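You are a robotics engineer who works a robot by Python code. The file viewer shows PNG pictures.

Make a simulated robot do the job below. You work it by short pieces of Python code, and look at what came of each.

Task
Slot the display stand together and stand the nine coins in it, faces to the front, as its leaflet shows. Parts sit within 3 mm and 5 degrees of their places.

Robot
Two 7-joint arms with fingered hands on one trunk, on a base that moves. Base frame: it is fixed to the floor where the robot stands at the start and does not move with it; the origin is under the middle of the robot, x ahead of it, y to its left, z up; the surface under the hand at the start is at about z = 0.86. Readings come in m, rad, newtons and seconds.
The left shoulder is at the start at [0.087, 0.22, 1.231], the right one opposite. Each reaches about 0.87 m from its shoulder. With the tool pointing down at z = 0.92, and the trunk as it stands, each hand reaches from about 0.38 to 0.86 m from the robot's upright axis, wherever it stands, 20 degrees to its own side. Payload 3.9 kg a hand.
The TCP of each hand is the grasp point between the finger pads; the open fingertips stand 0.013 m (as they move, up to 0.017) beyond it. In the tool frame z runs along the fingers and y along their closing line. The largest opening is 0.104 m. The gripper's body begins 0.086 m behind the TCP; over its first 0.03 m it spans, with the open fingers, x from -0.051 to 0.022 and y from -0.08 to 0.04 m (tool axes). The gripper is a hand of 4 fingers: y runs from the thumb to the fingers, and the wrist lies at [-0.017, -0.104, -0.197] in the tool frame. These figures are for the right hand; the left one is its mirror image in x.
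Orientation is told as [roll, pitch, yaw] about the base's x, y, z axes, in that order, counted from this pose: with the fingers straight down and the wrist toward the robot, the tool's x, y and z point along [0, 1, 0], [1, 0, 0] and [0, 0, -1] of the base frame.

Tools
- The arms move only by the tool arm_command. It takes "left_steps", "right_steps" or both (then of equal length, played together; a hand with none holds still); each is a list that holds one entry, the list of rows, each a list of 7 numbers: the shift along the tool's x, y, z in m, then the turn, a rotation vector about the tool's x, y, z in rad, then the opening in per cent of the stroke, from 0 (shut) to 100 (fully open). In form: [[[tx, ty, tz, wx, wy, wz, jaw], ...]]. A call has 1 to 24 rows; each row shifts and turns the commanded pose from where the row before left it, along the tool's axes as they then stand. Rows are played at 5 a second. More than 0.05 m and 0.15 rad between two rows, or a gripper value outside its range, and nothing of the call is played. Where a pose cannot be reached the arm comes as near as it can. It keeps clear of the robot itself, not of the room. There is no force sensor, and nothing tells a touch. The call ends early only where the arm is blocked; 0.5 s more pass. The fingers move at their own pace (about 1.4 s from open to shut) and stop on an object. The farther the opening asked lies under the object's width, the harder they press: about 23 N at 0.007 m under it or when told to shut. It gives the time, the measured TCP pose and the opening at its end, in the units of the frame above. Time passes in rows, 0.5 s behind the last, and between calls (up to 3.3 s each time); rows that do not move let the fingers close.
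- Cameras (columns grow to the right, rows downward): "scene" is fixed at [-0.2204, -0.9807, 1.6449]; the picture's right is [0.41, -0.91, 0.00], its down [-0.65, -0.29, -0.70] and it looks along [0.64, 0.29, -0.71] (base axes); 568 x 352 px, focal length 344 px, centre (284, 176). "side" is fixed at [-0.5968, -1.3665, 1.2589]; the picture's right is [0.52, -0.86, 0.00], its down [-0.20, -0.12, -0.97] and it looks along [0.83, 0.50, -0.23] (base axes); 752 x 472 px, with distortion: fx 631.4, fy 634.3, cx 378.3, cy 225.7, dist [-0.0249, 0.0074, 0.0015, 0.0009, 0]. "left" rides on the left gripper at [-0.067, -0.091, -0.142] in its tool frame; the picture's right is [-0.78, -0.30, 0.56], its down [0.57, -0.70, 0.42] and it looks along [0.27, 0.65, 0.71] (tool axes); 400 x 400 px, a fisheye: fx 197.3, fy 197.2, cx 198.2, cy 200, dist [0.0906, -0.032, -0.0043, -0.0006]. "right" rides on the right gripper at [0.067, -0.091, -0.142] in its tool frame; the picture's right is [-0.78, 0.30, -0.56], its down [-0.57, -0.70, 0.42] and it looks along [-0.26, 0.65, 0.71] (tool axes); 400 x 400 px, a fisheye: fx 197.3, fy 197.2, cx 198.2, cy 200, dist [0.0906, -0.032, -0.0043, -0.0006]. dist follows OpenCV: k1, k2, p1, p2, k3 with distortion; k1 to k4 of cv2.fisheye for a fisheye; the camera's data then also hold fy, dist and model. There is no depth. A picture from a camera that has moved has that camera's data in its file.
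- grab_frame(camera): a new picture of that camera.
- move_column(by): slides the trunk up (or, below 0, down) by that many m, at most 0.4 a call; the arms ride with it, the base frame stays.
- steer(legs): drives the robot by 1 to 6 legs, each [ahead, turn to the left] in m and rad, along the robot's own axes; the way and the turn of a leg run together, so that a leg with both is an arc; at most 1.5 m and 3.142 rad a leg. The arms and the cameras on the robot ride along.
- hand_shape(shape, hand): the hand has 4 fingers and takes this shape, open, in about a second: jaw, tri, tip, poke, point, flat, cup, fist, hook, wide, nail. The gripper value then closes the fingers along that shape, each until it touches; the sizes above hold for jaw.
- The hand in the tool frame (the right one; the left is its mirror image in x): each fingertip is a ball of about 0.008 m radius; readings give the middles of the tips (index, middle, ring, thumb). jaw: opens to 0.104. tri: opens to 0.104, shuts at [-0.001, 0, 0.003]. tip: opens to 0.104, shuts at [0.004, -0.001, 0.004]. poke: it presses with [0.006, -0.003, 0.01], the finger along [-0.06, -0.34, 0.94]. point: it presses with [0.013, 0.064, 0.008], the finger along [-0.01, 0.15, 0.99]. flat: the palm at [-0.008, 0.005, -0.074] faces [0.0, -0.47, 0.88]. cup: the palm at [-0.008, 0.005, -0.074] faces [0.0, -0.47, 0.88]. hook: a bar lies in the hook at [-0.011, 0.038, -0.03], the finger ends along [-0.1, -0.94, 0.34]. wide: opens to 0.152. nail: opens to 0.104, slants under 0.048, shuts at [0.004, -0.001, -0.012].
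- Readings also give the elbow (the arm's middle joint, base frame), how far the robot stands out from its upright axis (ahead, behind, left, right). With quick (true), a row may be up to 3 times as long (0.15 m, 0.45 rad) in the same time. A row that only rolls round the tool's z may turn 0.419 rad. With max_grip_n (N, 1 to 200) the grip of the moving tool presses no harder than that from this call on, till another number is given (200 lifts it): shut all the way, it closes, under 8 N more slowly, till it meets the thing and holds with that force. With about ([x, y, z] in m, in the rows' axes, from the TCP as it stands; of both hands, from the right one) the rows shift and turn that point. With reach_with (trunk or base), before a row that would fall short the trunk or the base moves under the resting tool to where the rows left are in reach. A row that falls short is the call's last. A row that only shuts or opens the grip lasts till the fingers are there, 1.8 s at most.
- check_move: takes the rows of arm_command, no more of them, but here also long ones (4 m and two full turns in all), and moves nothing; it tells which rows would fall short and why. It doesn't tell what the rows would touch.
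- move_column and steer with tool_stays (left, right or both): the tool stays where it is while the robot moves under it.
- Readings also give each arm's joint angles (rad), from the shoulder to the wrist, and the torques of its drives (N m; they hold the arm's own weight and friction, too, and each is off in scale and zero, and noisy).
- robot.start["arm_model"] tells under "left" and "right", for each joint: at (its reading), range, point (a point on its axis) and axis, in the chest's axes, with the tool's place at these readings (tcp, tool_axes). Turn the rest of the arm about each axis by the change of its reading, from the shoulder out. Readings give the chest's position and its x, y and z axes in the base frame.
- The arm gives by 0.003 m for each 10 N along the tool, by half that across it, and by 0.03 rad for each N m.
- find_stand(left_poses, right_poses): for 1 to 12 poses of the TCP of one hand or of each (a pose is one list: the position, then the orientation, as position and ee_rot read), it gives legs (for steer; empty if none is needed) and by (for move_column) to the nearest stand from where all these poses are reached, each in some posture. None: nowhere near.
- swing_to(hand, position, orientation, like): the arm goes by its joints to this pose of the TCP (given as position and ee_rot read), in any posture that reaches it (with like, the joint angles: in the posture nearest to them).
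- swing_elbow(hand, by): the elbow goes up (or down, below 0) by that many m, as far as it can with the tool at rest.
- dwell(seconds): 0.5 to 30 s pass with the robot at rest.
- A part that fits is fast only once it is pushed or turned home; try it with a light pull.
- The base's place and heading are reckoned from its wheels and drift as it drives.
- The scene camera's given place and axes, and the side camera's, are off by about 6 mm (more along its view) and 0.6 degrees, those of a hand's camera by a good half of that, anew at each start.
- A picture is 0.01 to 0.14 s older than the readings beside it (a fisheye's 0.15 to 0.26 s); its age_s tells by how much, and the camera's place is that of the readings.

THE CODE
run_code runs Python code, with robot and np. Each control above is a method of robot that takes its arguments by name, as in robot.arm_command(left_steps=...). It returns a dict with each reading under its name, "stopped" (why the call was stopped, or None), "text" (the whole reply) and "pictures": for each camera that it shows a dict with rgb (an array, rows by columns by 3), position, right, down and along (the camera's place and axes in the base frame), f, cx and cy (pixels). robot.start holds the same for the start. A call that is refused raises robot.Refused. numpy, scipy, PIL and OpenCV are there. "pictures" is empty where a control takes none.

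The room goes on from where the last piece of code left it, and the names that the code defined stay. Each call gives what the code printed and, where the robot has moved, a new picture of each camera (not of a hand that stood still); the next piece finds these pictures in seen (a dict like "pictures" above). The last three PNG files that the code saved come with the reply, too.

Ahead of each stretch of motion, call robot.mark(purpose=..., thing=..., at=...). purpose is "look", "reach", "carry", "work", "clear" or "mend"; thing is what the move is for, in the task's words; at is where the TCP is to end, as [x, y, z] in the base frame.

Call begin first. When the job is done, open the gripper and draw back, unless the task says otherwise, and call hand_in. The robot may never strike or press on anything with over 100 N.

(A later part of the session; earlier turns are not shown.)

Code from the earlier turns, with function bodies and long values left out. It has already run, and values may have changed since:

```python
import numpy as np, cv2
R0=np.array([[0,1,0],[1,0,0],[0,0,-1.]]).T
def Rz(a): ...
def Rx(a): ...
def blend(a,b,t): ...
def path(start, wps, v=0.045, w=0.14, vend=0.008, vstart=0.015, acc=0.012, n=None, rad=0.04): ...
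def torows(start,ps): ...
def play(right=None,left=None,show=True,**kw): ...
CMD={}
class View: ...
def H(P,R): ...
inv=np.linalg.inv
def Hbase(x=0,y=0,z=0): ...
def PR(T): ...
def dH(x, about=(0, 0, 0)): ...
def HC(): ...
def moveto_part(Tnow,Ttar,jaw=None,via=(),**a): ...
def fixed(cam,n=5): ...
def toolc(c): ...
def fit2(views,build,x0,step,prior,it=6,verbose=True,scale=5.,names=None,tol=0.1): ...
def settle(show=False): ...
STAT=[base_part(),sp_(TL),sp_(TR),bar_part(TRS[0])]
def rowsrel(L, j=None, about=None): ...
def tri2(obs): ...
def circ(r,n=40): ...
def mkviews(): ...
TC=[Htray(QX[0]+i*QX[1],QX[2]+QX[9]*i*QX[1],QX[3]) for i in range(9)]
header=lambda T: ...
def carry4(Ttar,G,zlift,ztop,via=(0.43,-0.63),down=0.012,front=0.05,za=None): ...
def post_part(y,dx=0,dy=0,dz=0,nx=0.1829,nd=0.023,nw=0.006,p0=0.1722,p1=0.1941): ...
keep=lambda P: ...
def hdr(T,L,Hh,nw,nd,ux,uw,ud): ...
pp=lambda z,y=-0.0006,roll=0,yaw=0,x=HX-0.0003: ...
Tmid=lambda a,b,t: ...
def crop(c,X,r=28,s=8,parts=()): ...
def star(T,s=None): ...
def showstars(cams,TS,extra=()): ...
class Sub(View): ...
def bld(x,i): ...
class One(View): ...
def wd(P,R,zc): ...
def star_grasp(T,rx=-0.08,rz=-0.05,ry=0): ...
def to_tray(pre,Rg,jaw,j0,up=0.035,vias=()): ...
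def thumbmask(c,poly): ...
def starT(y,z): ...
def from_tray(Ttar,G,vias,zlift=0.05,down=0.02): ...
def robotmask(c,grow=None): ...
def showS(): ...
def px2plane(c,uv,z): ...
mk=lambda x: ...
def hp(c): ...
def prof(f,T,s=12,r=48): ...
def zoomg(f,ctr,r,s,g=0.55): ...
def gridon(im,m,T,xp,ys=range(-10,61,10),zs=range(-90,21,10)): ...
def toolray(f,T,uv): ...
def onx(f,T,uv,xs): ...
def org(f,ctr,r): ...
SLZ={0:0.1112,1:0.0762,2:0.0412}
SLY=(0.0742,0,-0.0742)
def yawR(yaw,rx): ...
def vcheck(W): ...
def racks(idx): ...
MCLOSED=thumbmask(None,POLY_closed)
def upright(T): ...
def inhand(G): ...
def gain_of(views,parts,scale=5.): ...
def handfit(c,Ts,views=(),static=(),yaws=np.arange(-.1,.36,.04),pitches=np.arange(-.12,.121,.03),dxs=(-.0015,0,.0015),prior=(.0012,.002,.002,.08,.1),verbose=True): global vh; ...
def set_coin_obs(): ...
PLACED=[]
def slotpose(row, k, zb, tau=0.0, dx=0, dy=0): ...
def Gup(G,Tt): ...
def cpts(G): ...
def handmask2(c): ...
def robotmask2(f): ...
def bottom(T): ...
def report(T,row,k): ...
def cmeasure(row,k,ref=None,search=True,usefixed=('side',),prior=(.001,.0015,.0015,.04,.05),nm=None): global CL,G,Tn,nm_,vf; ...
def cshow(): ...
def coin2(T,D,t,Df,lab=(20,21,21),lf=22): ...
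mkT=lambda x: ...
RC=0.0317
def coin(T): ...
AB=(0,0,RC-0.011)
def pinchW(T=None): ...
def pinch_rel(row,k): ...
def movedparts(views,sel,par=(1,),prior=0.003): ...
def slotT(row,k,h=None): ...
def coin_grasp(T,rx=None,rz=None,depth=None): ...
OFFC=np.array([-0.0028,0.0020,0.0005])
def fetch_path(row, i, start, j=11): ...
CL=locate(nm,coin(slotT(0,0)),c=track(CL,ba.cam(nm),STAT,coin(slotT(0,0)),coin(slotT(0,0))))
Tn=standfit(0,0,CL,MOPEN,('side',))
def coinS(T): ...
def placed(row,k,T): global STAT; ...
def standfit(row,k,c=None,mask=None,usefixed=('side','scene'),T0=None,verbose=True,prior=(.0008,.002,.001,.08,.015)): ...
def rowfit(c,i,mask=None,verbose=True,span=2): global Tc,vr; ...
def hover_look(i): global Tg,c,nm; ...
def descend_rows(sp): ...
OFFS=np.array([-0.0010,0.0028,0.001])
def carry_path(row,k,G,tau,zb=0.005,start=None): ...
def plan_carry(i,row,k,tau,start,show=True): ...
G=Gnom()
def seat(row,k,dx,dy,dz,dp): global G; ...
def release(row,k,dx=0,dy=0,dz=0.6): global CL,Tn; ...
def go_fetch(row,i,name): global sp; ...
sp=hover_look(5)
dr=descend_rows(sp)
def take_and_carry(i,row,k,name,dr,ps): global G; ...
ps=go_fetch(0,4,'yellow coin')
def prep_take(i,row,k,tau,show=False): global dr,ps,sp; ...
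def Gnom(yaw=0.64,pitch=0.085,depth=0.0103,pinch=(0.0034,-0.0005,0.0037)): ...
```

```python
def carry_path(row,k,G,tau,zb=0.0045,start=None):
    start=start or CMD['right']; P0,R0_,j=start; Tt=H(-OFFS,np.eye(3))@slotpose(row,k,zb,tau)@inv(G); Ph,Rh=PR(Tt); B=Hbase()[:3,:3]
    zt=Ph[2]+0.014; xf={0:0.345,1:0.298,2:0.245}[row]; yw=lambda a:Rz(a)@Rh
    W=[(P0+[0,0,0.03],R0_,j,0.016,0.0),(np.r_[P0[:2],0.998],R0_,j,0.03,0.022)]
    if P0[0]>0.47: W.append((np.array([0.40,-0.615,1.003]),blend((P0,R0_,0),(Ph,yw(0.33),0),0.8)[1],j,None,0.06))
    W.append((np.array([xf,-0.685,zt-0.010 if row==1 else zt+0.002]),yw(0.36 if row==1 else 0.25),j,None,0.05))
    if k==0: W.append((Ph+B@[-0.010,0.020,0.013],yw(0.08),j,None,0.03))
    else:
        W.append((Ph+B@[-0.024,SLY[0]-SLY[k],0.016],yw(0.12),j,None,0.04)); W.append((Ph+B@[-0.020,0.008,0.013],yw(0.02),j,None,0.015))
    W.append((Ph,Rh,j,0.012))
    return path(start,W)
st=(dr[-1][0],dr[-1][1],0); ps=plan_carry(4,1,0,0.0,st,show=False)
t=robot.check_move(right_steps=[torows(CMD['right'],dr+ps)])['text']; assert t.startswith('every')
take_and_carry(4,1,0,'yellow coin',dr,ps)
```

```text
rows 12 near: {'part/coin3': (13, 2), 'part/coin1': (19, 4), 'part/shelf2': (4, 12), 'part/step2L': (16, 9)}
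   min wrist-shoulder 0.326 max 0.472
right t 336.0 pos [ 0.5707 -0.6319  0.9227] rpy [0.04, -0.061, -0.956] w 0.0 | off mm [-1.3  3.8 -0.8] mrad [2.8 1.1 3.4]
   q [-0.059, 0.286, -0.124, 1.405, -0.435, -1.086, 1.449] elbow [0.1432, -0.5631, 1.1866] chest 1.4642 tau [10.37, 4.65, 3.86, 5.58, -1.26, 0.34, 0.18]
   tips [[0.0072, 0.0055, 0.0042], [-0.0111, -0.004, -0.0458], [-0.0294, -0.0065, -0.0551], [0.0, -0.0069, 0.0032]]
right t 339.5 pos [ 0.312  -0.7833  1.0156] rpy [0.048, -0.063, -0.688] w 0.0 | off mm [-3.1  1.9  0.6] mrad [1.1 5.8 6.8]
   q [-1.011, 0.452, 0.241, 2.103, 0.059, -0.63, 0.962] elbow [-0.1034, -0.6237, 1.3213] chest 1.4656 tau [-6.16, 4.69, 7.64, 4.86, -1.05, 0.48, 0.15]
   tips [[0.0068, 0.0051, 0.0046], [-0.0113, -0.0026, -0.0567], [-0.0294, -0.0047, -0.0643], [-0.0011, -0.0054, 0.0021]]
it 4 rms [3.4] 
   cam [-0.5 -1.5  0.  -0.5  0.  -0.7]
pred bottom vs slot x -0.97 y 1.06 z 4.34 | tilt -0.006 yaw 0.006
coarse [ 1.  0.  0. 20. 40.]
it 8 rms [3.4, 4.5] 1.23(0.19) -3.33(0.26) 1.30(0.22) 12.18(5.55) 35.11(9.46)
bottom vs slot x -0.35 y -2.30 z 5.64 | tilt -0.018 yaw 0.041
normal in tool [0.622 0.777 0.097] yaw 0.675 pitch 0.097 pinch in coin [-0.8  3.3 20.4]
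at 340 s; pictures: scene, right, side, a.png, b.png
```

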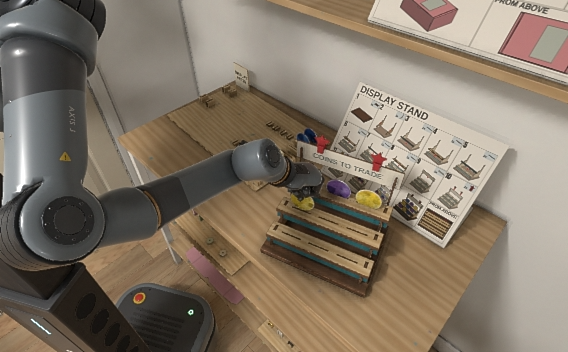

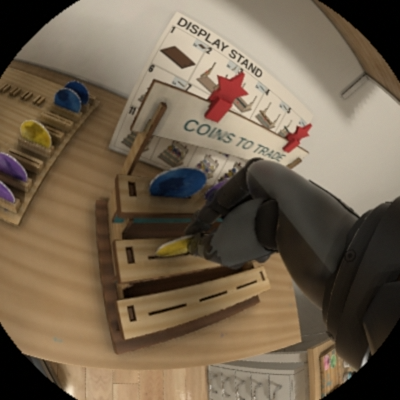

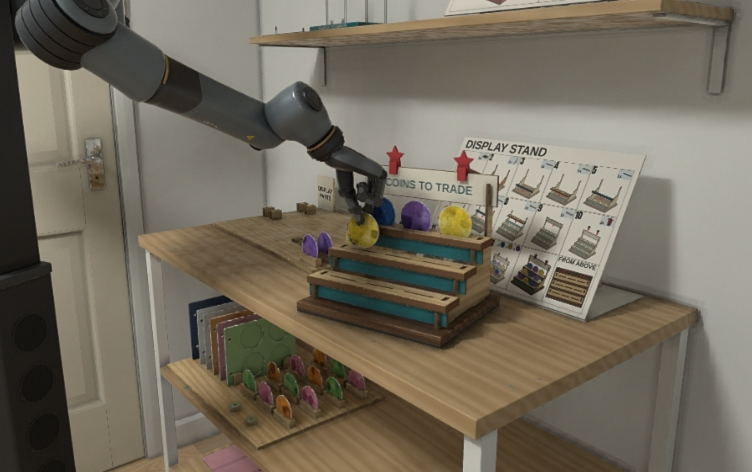

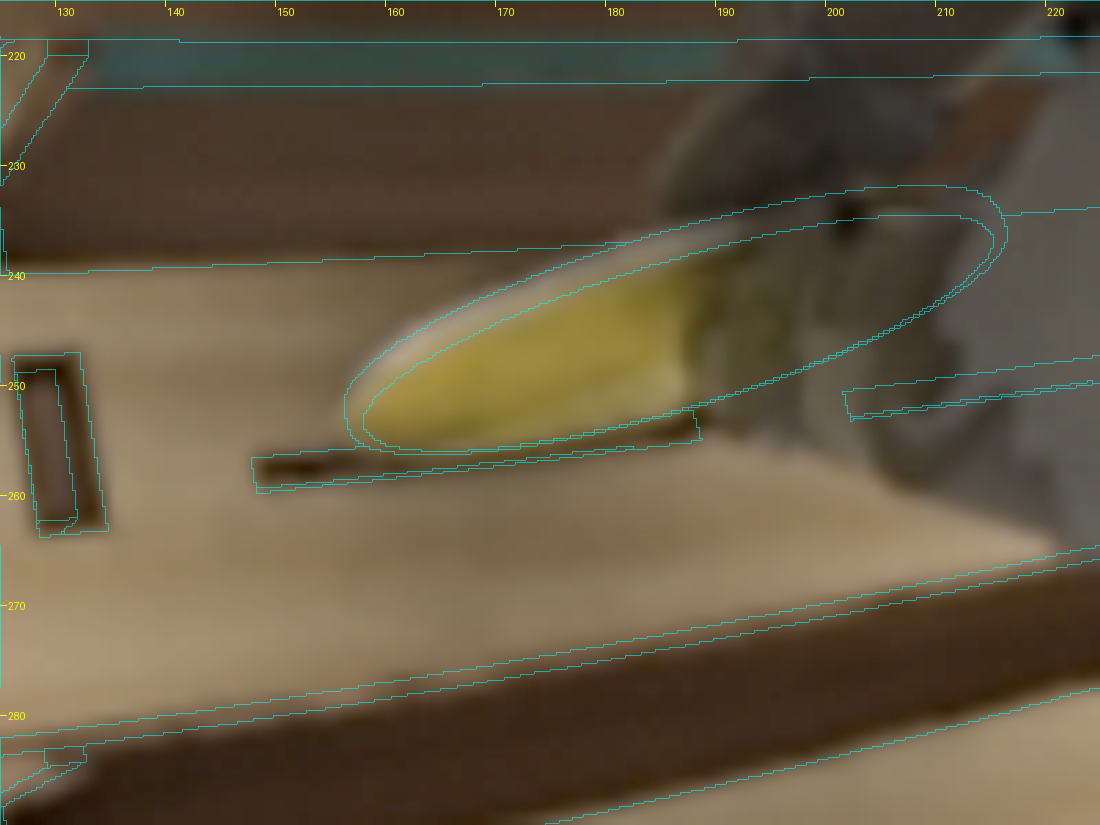

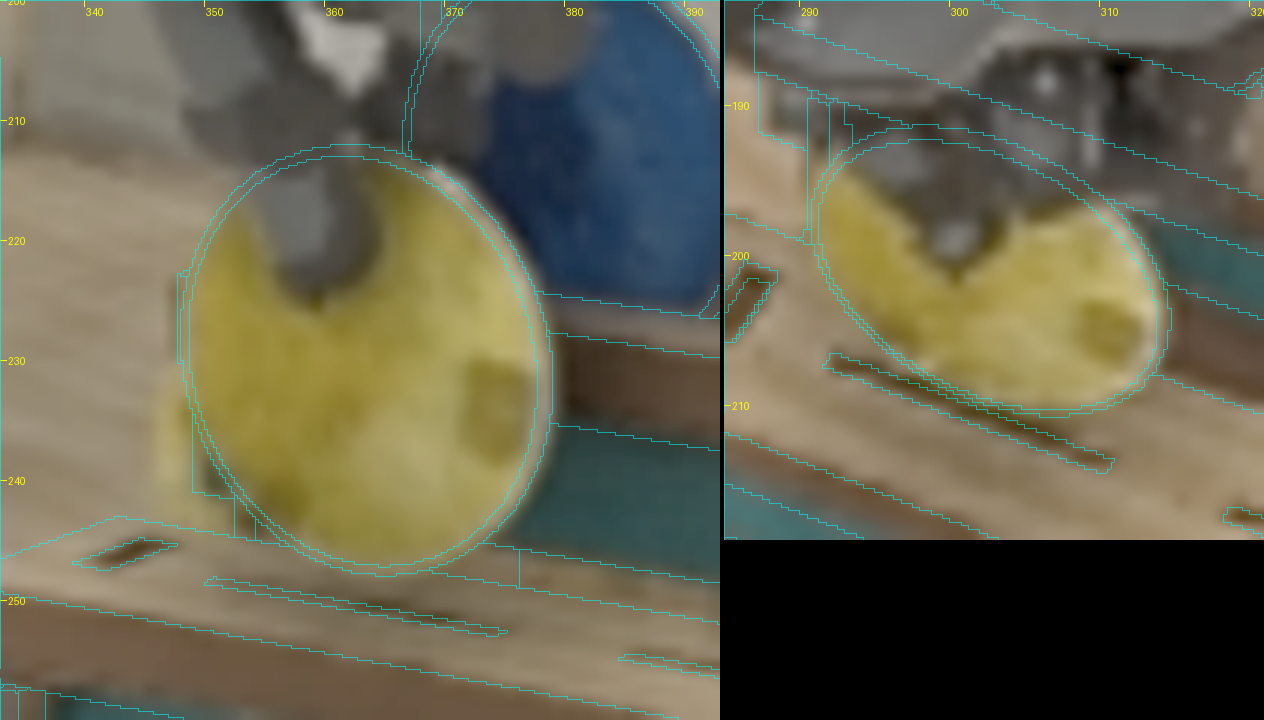

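```python
def mouth(row,k,tau=0.0,dx=0.0006,dy=-0.0002,zb=0.0018):
    ps=moveto_part(Tn,slotpose(row,k,zb,tau,dx=dx,dy=dy),n=2)
    r=play(right=ps); settle()
    cmeasure(row,k,ref=CL,search=False); cshow()
mouth(1,0)
```

```text
right t 340.7 pos [ 0.3124 -0.7792  1.0118] rpy [0.065, -0.08, -0.733] w 0.0 | off mm [-2.7  3.9  0.6] mrad [ 3.5 -0.1  3.8]
   q [-0.991, 0.389, 0.237, 2.098, 0.003, -0.63, 0.984] elbow [-0.1031, -0.6082, 1.3109] chest 1.4656 tau [-5.82, 4.95, 7.65, 4.79, -1.04, 0.61, 0.18]
   tips [[0.0069, 0.006, 0.0039], [-0.0103, -0.0037, -0.0582], [-0.0294, -0.0047, -0.0643], [-0.001, -0.0054, 0.003]]
track n 58087 corr 0.93 [-1.02 -2.24 -0.39 -2.52  0.37  1.45] +- [0.01 0.01 0.02 0.08 0.11 0.06]
it 1 rms [3.5] 
   cam [-0.   0.  -0.   0.   0.1  0. ]
pred bottom vs slot x 0.84 y -0.05 z 1.95 | tilt 0.006 yaw -0.003
coarse [0. 0. 0. 0. 0.]
it 6 rms [3.6, 4.5] -0.49(0.23) -0.59(0.28) 0.86(0.24) -12.56(6.80) -17.90(9.84)
bottom vs slot x 1.00 y -0.66 z 2.81 | tilt 0.019 yaw -0.021
normal in tool [0.609 0.789 0.084] yaw 0.657 pitch 0.085 pinch in coin [-0.4  3.8 19.5]
at 341 s; pictures: scene, right, side, a.png, b.png
```

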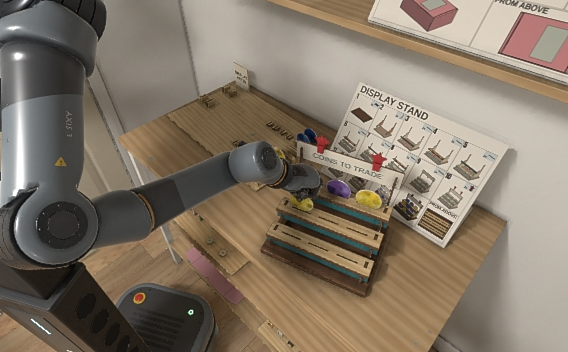

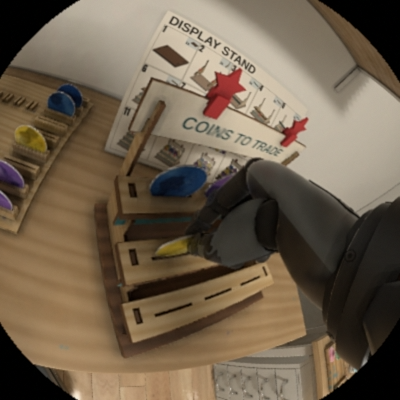

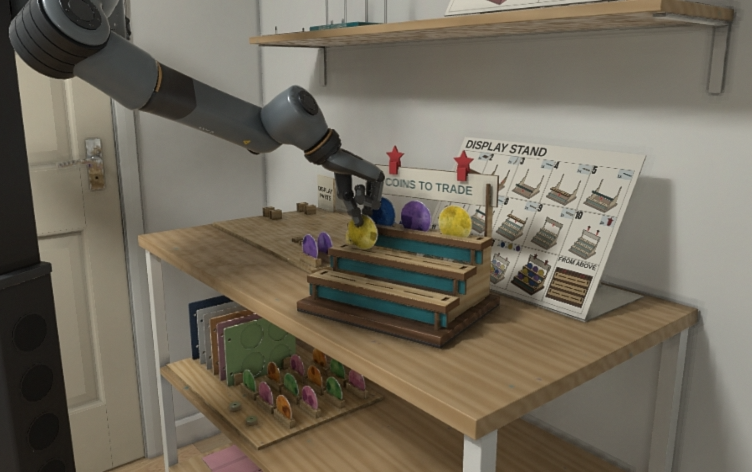

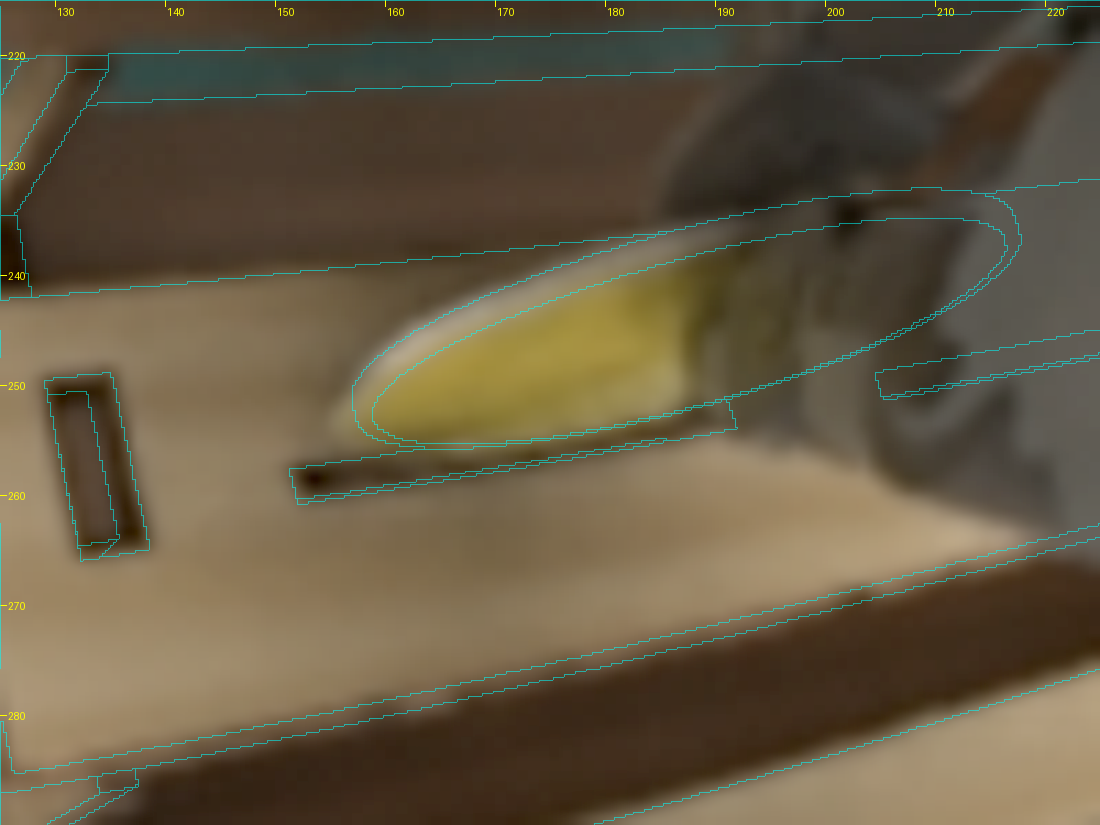

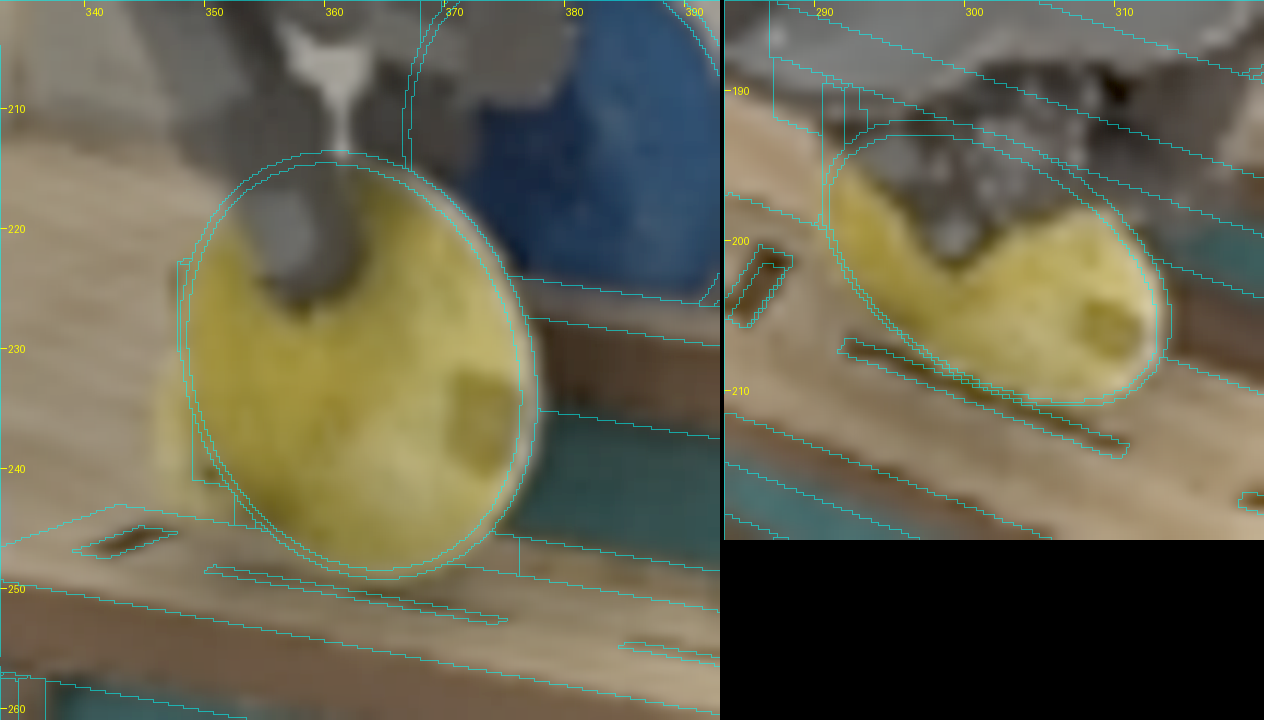

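```python
def startin(row,k,dx,dy,dz):
    z0=bottom(Tn)[0][2]*1e3-SLZ[row]*1e3
    ps=rowsrel([(dx,dy,-max(z0-0.8,0)),(dx,dy,(dz-z0)*0.6),(dx,dy,dz-z0)])
    r=play(right=ps); settle()
    cmeasure(row,k,ref=CL,search=False,prior=(.0006,.0015,.003,.01,.03)); cshow()
startin(1,0,-0.7,0.2,-4.5)
```

```text
right t 342.2 pos [ 0.3128 -0.779   1.0056] rpy [0.065, -0.08, -0.733] w 0.0 | off mm [-1.6  3.9  1.8] mrad [ 3.5 -0.1  3.8]
   q [-0.981, 0.379, 0.23, 2.079, -0.007, -0.62, 0.981] elbow [-0.1066, -0.6037, 1.3054] chest 1.4656 tau [-5.64, 4.6, 7.42, 4.88, -1.01, 0.62, 0.14]
   tips [[0.0069, 0.006, 0.0039], [-0.0103, -0.0037, -0.0582], [-0.0294, -0.0047, -0.0643], [0.0, -0.0057, 0.0033]]
track n 58330 corr 0.94 [ 0.16 -1.29  1.44 -1.43 -0.78  0.92] +- [0.01 0.01 0.02 0.08 0.11 0.06]
it 1 rms [3.5] 
   cam [ 0.  -0.   0.  -0.1 -0.1 -0.1]
pred bottom vs slot x 0.67 y 0.06 z -3.57 | tilt 0.018 yaw -0.020
coarse [0. 0. 0. 0. 0.]
it 3 rms [3.4, 4.1] 0.07(0.19) 0.07(0.29) -0.37(0.28) -2.43(5.52) -13.58(9.30)
bottom vs slot x 0.87 y 0.12 z -3.94 | tilt 0.021 yaw -0.034
normal in tool [0.598 0.797 0.082] yaw 0.644 pitch 0.082 pinch in coin [-0.3  4.2 19.8]
at 343 s; pictures: scene, right, side, a.png, b.png
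```

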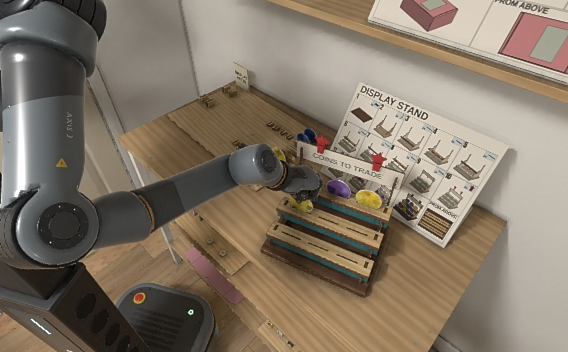

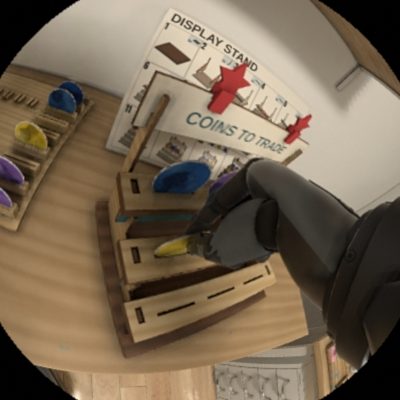

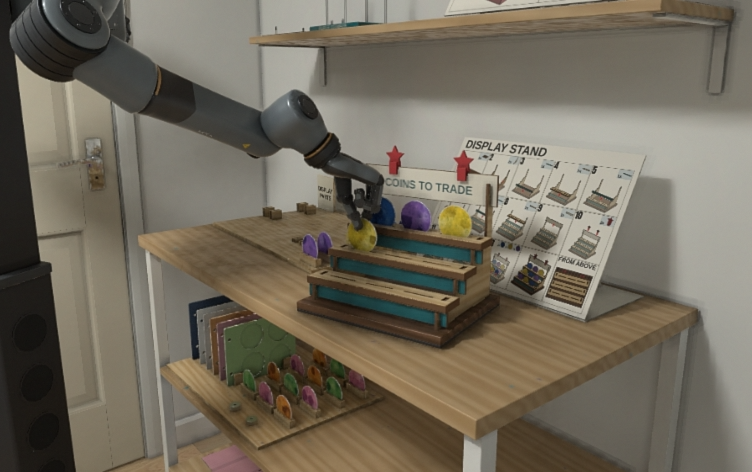

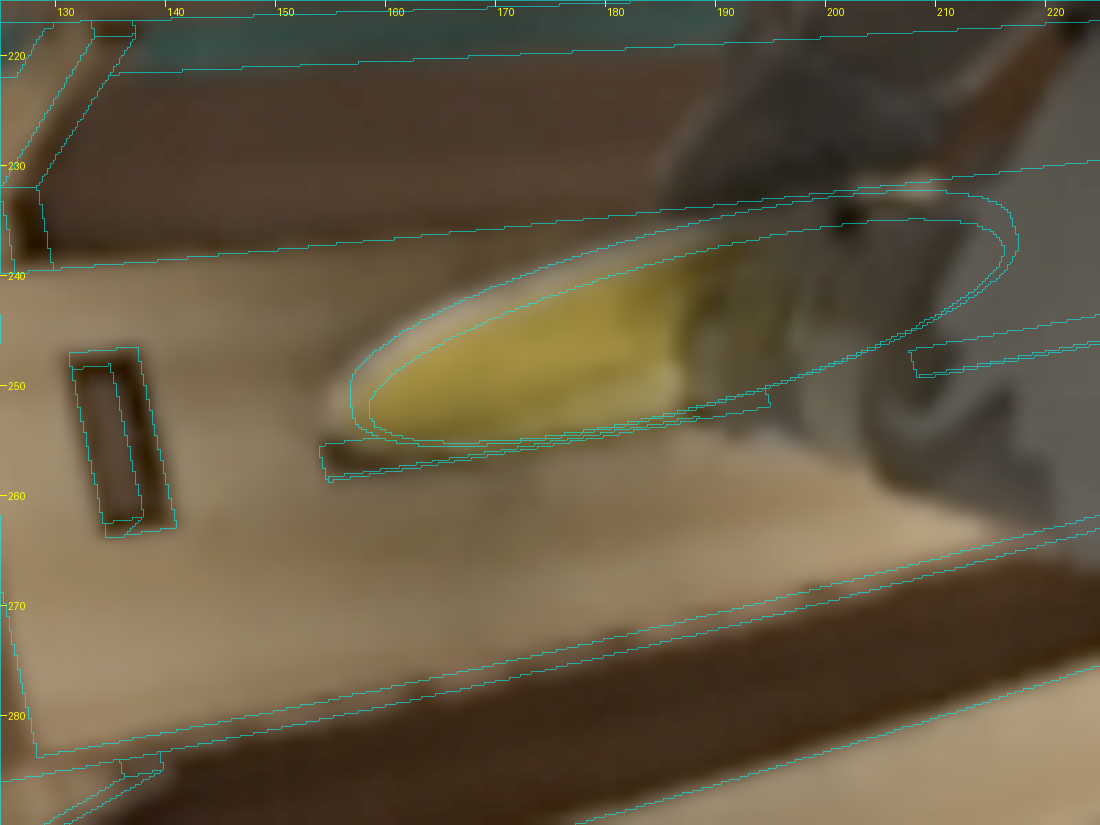

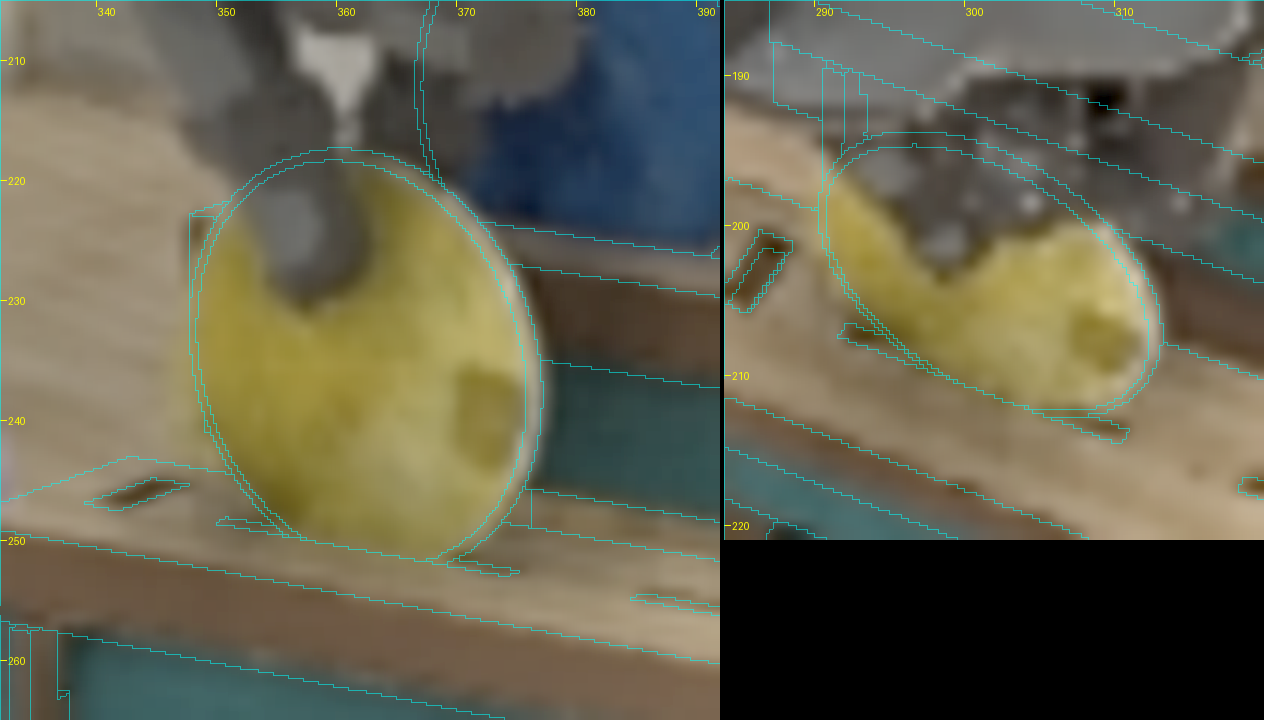

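```python
def refit(row,k,rng=3,step=1.0,show=True,scene=True):
    global Tn,G
    V=[View(CL,STAT,mask=MCLOSED)]+[View(f,STAT,mask=robotmask2(f),w=w) for f,w in((fixed('side'),1),(fixed('scene'),0.6))[:2 if scene else 1]]
    T0=Tn.copy(); mkT=lambda x:T0@dH([x[0],x[1],x[2],0,x[3],x[4]],AB); g=np.arange(-rng,rng+.01,step)*1e-3
    S=np.array([[[gain_of([v],coin(mkT([0,y,z,0,0]))) for y in g] for z in g] for v in V])
    if show:
        for s in S: print(np.round(s-s.max()).astype(int))
    iz,iy=np.unravel_index(S.sum(0).argmax(),S.shape[1:])
    x,sd=fit2(V,lambda x:coin(mkT(x)),np.array([0,g[iy],g[iz],0,0]),[.0004]*3+[.006]*2,(.001,.001,.001,.02,.03),it=8)
    Tn=upright(mkT(x)); G=inv(toolc(CL))@Tn; report(Tn,row,k); inhand(G)
refit(1,0); cshow()
```

```text
[[-304 -250 -175  -90  -27  -21  -29]
 [-279 -228 -137  -54    0   -6  -35]
 [-250 -197 -119  -33   -5  -18  -50]
 [-226 -171  -93  -27  -21  -52  -84]
 [-208 -145  -77  -38  -54  -89 -115]
 [-195 -144  -89  -58  -89 -122 -146]
 [-181 -147 -114  -93 -129 -151 -164]]
[[-106 -100 -116 -144 -221 -279 -334]
 [ -83  -58  -64 -104 -183 -256 -318]
 [ -73  -60  -34  -33 -153 -227 -304]
 [ -67  -71  -58    0  -98 -193 -289]
 [ -63  -86  -86  -18  -87 -183 -258]
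 [ -73  -75  -80  -55 -118 -166 -248]
 [-137  -87  -79  -81 -137 -165 -229]]
[[-27 -27 -30 -28 -31 -35 -42]
 [-20 -25 -23 -19 -26 -28 -40]
 [-16 -15 -18 -13 -20 -24 -39]
 [-12  -9 -14  -9 -13 -23 -33]
 [ -5  -8 -11  -3 -10 -17 -35]
 [ -7  -5  -8   0  -6 -20 -40]
 [ -8  -6 -13  -5 -13 -23 -36]]
it 2 rms [3.4, 4.1, 4.6] 0.01(0.19) 0.11(0.28) -0.01(0.27) -1.13(6.39) 1.44(9.08)
bottom vs slot x 0.94 y 0.22 z -3.95 | tilt 0.022 yaw -0.033
normal in tool [0.599 0.796 0.081] yaw 0.645 pitch 0.081 pinch in coin [-0.3  4.1 19.8]
at 343 s; pictures: a.png, b.png
```

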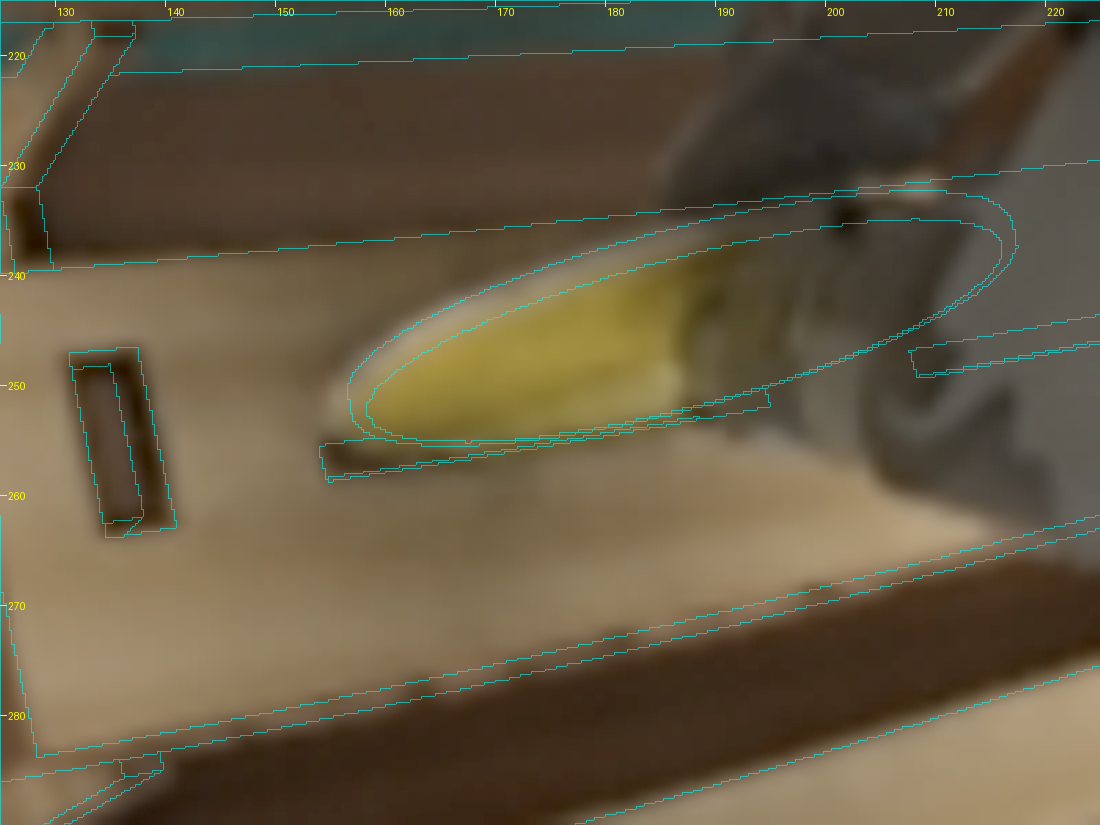

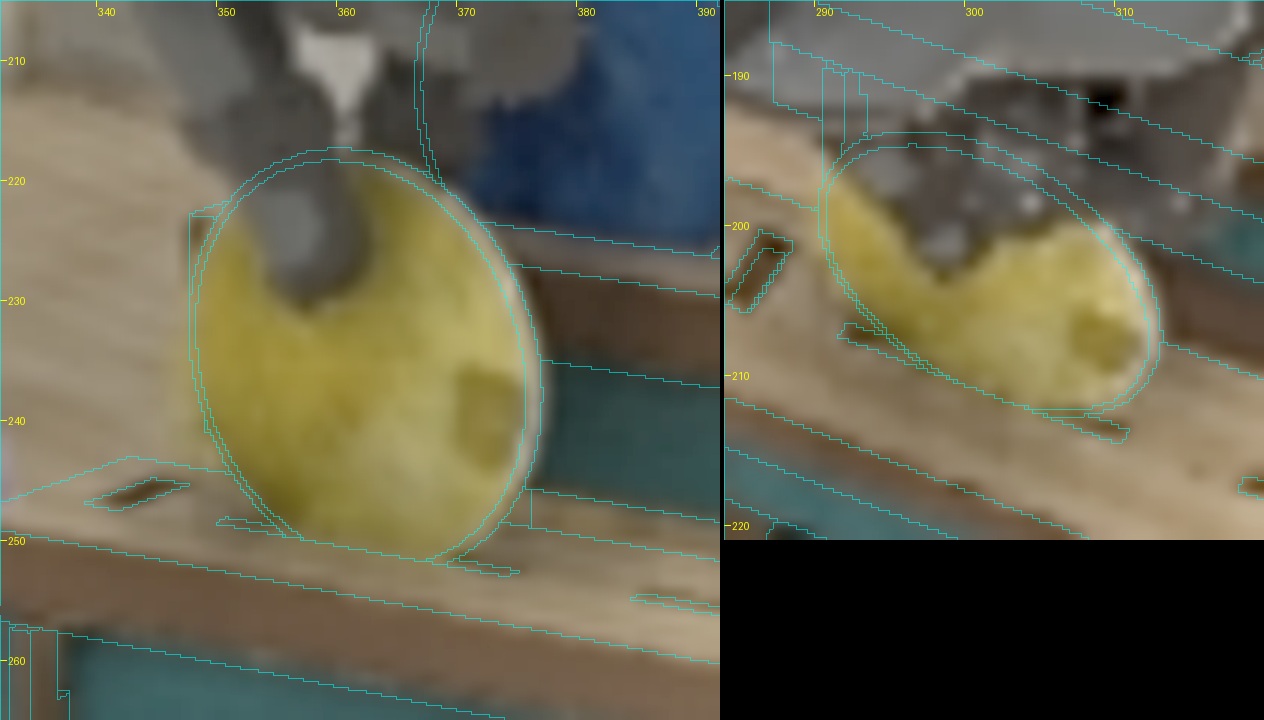

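```python
def seat(row,k,dx,dy,dz,dp=0,dyaw=0):
    global G
    ps=rowsrel([(dx*.6,dy*.7,dz*.45,0,dp*.6,dyaw*.7),(dx,dy,dz,0,dp,dyaw)],about=pinchW())
    r=play(right=ps); settle()
    tau=bottom(HC()@G)[1]; G=G@dH([0,0,0,0,tau,0],AB)
    cmeasure(row,k,ref=CL,search=False,prior=(.001,.0015,.002,.02,.03)); cshow()
seat(1,0,0.5,-0.7,-8.4,0,20)
```

```text
right t 343.5 pos [ 0.3134 -0.7791  0.998 ] rpy [0.066, -0.082, -0.714] w 0.0 | off mm [-1.5  4.6  2.6] mrad [ 2.9 -2.2  2.9]
   q [-0.97, 0.384, 0.223, 2.051, -0.005, -0.593, 0.969] elbow [-0.1044, -0.6069, 1.304] chest 1.4643 tau [-6.25, 4.38, 6.27, 4.02, -0.8, 0.42, 0.12]
   tips [[0.0069, 0.006, 0.0039], [-0.0103, -0.0037, -0.0582], [-0.0294, -0.0047, -0.0643], [-0.0001, -0.004, 0.0028]]
track n 58963 corr 0.94 [-0.08 -1.66  2.2  -2.09  0.8   1.29] +- [0.01 0.01 0.02 0.09 0.11 0.06]
it 1 rms [3.5] 
   cam [-0. -0.  0. -0.  0.  0.]
pred bottom vs slot x 1.29 y 0.31 z -10.91 | tilt 0.001 yaw -0.015
coarse [0. 0. 0. 0. 0.]
it 4 rms [3.5, 4.2] 0.35(0.19) 0.41(0.29) 0.68(0.35) -8.24(5.79) 10.65(9.64)
bottom vs slot x 2.08 y 0.71 z -10.23 | tilt 0.009 yaw -0.004
normal in tool [0.607 0.789 0.095] yaw 0.656 pitch 0.095 pinch in coin [ 0.   3.2 19.4]
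at 344 s; pictures: scene, right, side, a.png, b.png
```

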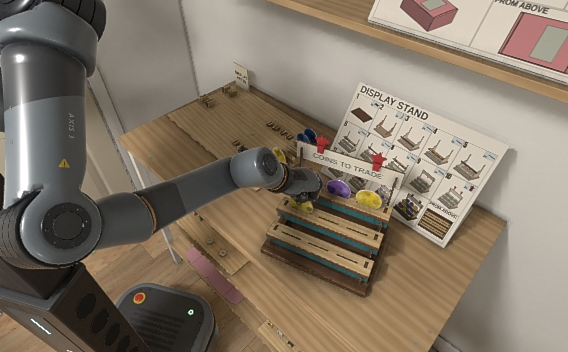

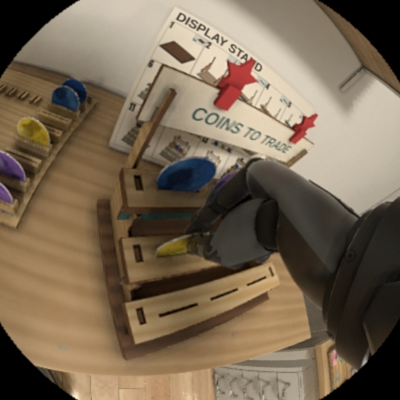

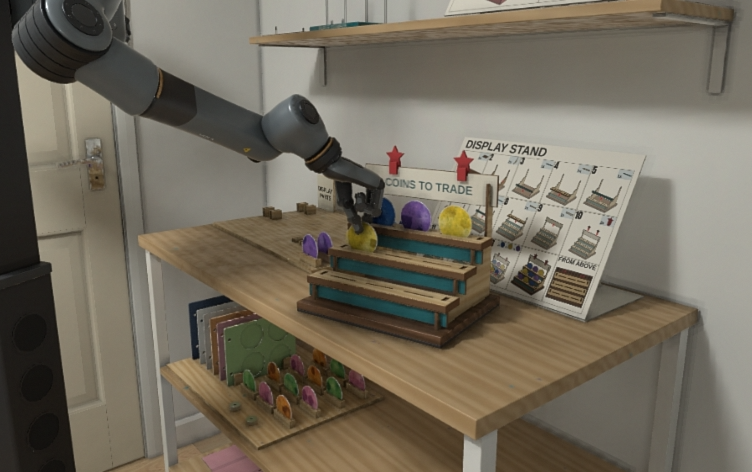

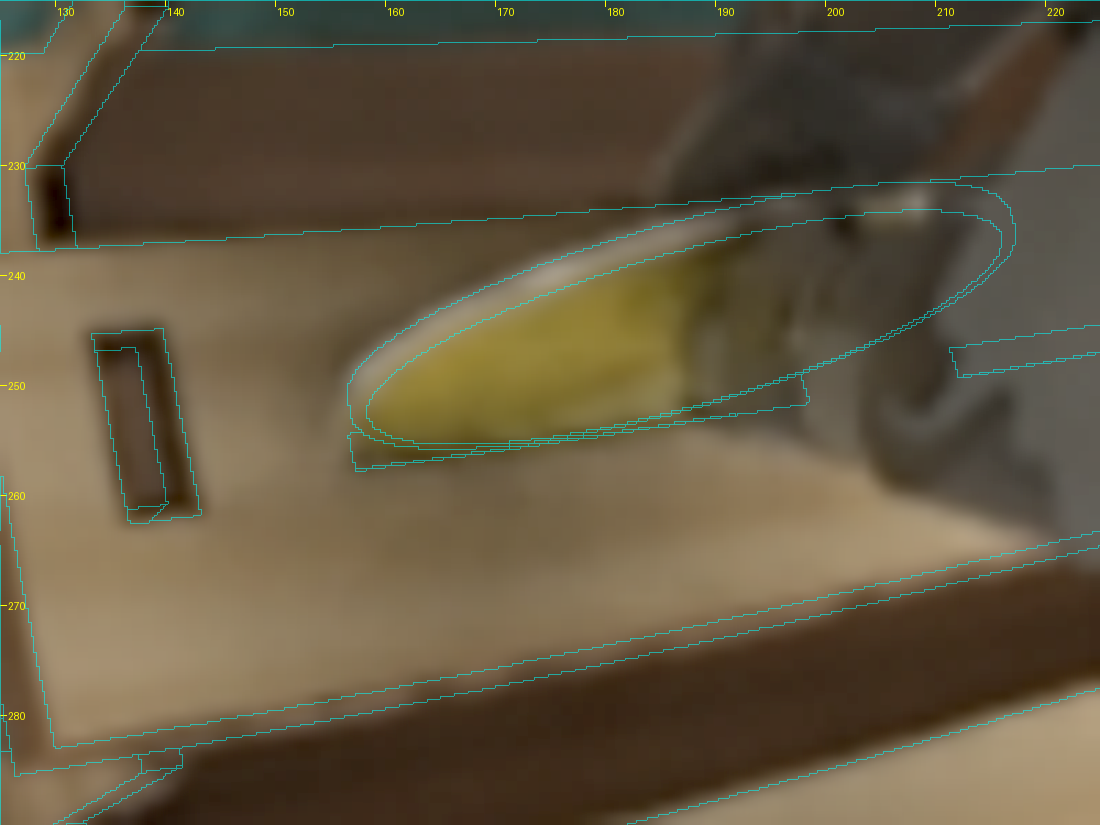

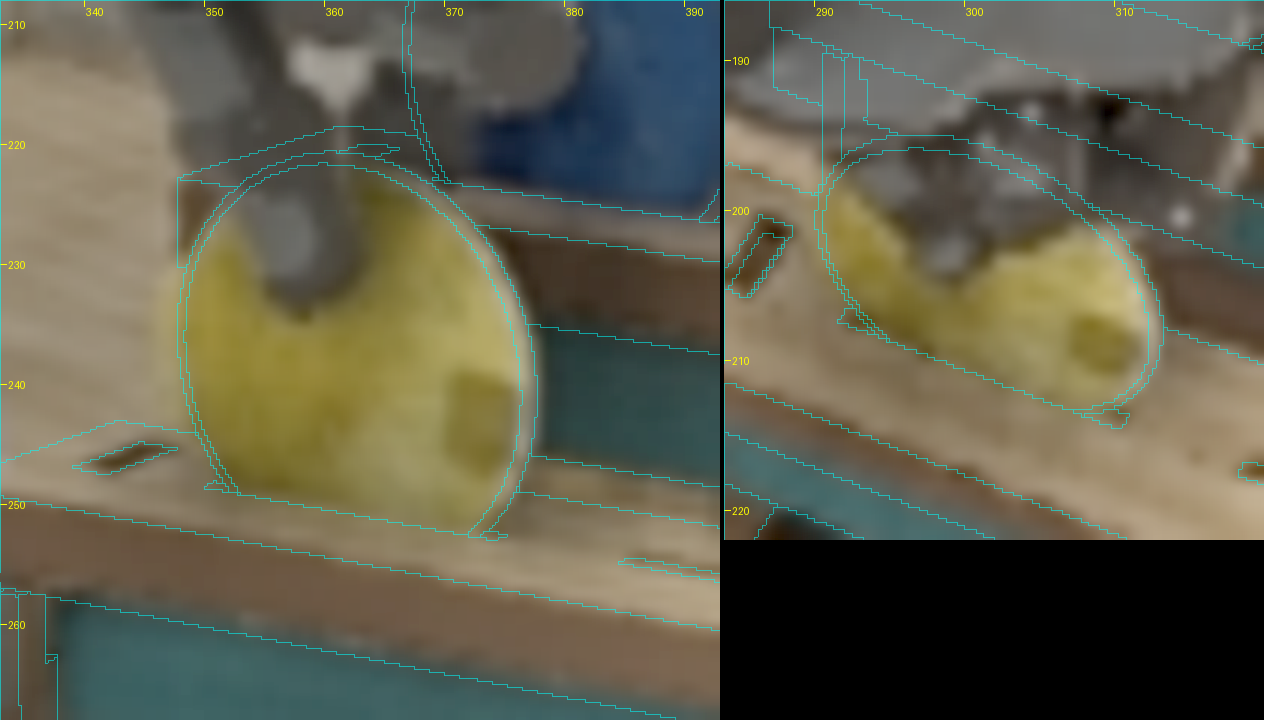

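```python
robot.mark(purpose='clear',thing='yellow coin',at=list(map(float,CMD['right'][0]+[0,0,0.034])))
release(1,0,dx=-0.7,dz=0.0)
placed(1,0,Tn)
def fetch_path(row,i,start,j=11):
    P0,R0_,_=start; Pg,Rg=coin_grasp(TC[i]); pre=Pg-TC[i][:3,:3]@OFFC+[0,0,0.032]; B=Hbase()[:3,:3]
    zt=P0[2]+0.036; xf={0:0.345,1:0.298,2:0.245}[row]; yw=lambda a:Rz(a)@R0_
    W=[(P0+B@[-0.001,0,0.034],R0_,j,0.02,0.012)]
    if P0[1]<-0.80: W.append((np.array([P0[0]-0.008,-0.76,zt]),yw(0.1),j,None,0.04))
    W.append((np.array([xf+0.005,-0.685,zt-0.014 if row<2 else zt-0.005]),blend((P0,yw(0.36 if row<2 else 0.2),0),(pre,Rz(0.55 if row<2 else 0.4)@Rg,0),0.4)[1],j,None,0.05))
    if pre[0]>0.48: W.append((np.array([0.40,-0.615,0.985]),Rz(0.42 if row<2 else 0.3)@Rg,j,None,0.05))
    W+=[(pre+TC[i][:3,:3]@[-0.012,0,0.012],Rz(0.05)@Rg,j,None,0.02),(pre,Rg,j)]
    return path(start,W)
ps=go_fetch(1,7,'blue coin')
```

```text
right t 345.7 pos [ 0.3126 -0.7798  0.9965] rpy [0.066, -0.081, -0.715] w 0.0108 | off mm [-1.6  3.8  1.1] mrad [ 3.6 -1.5  1.9]
   q [-0.972, 0.382, 0.223, 2.049, -0.003, -0.59, 0.969] elbow [-0.1044, -0.6069, 1.304] chest 1.4636 tau [-6.25, 5.43, 7.6, 4.83, -0.95, 0.54, 0.16]
   tips [[0.0076, 0.0133, 0.004], [-0.0106, -0.0035, -0.046], [-0.0302, -0.0071, -0.0538], [0.0002, -0.0142, 0.0022]]
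track n 59623 corr 0.97 [-0.41 -1.86  0.96 -1.37  0.24 -1.43] +- [0.01 0.01 0.01 0.08 0.11 0.06]
it 2 rms [3.5] 
   cam [ 0.   0.   0.   0.6 -0.5  0.1]
it 5 rms [3.5, 4.2] 0.36(0.35) 1.02(0.26) 0.45(0.27) 13.76(7.71) 0.08(7.80)
coin 1 0 centre off mm [0.71 1.02 0.45] bottom vs slot x 0.28 y 1.02 z -11.55 | tilt -0.014 yaw 0.000
rows 13 near: {'hand/coinS10': (9, 1), 'hand/coin7': (10, 13), 'hand/coin7b': (19, 13)}
   min wrist-shoulder 0.329 max 0.581
15 every row is in reach
right fingertips at the last pose, as
at 346 s; pictures: scene, right, side, a.png, b.png
```

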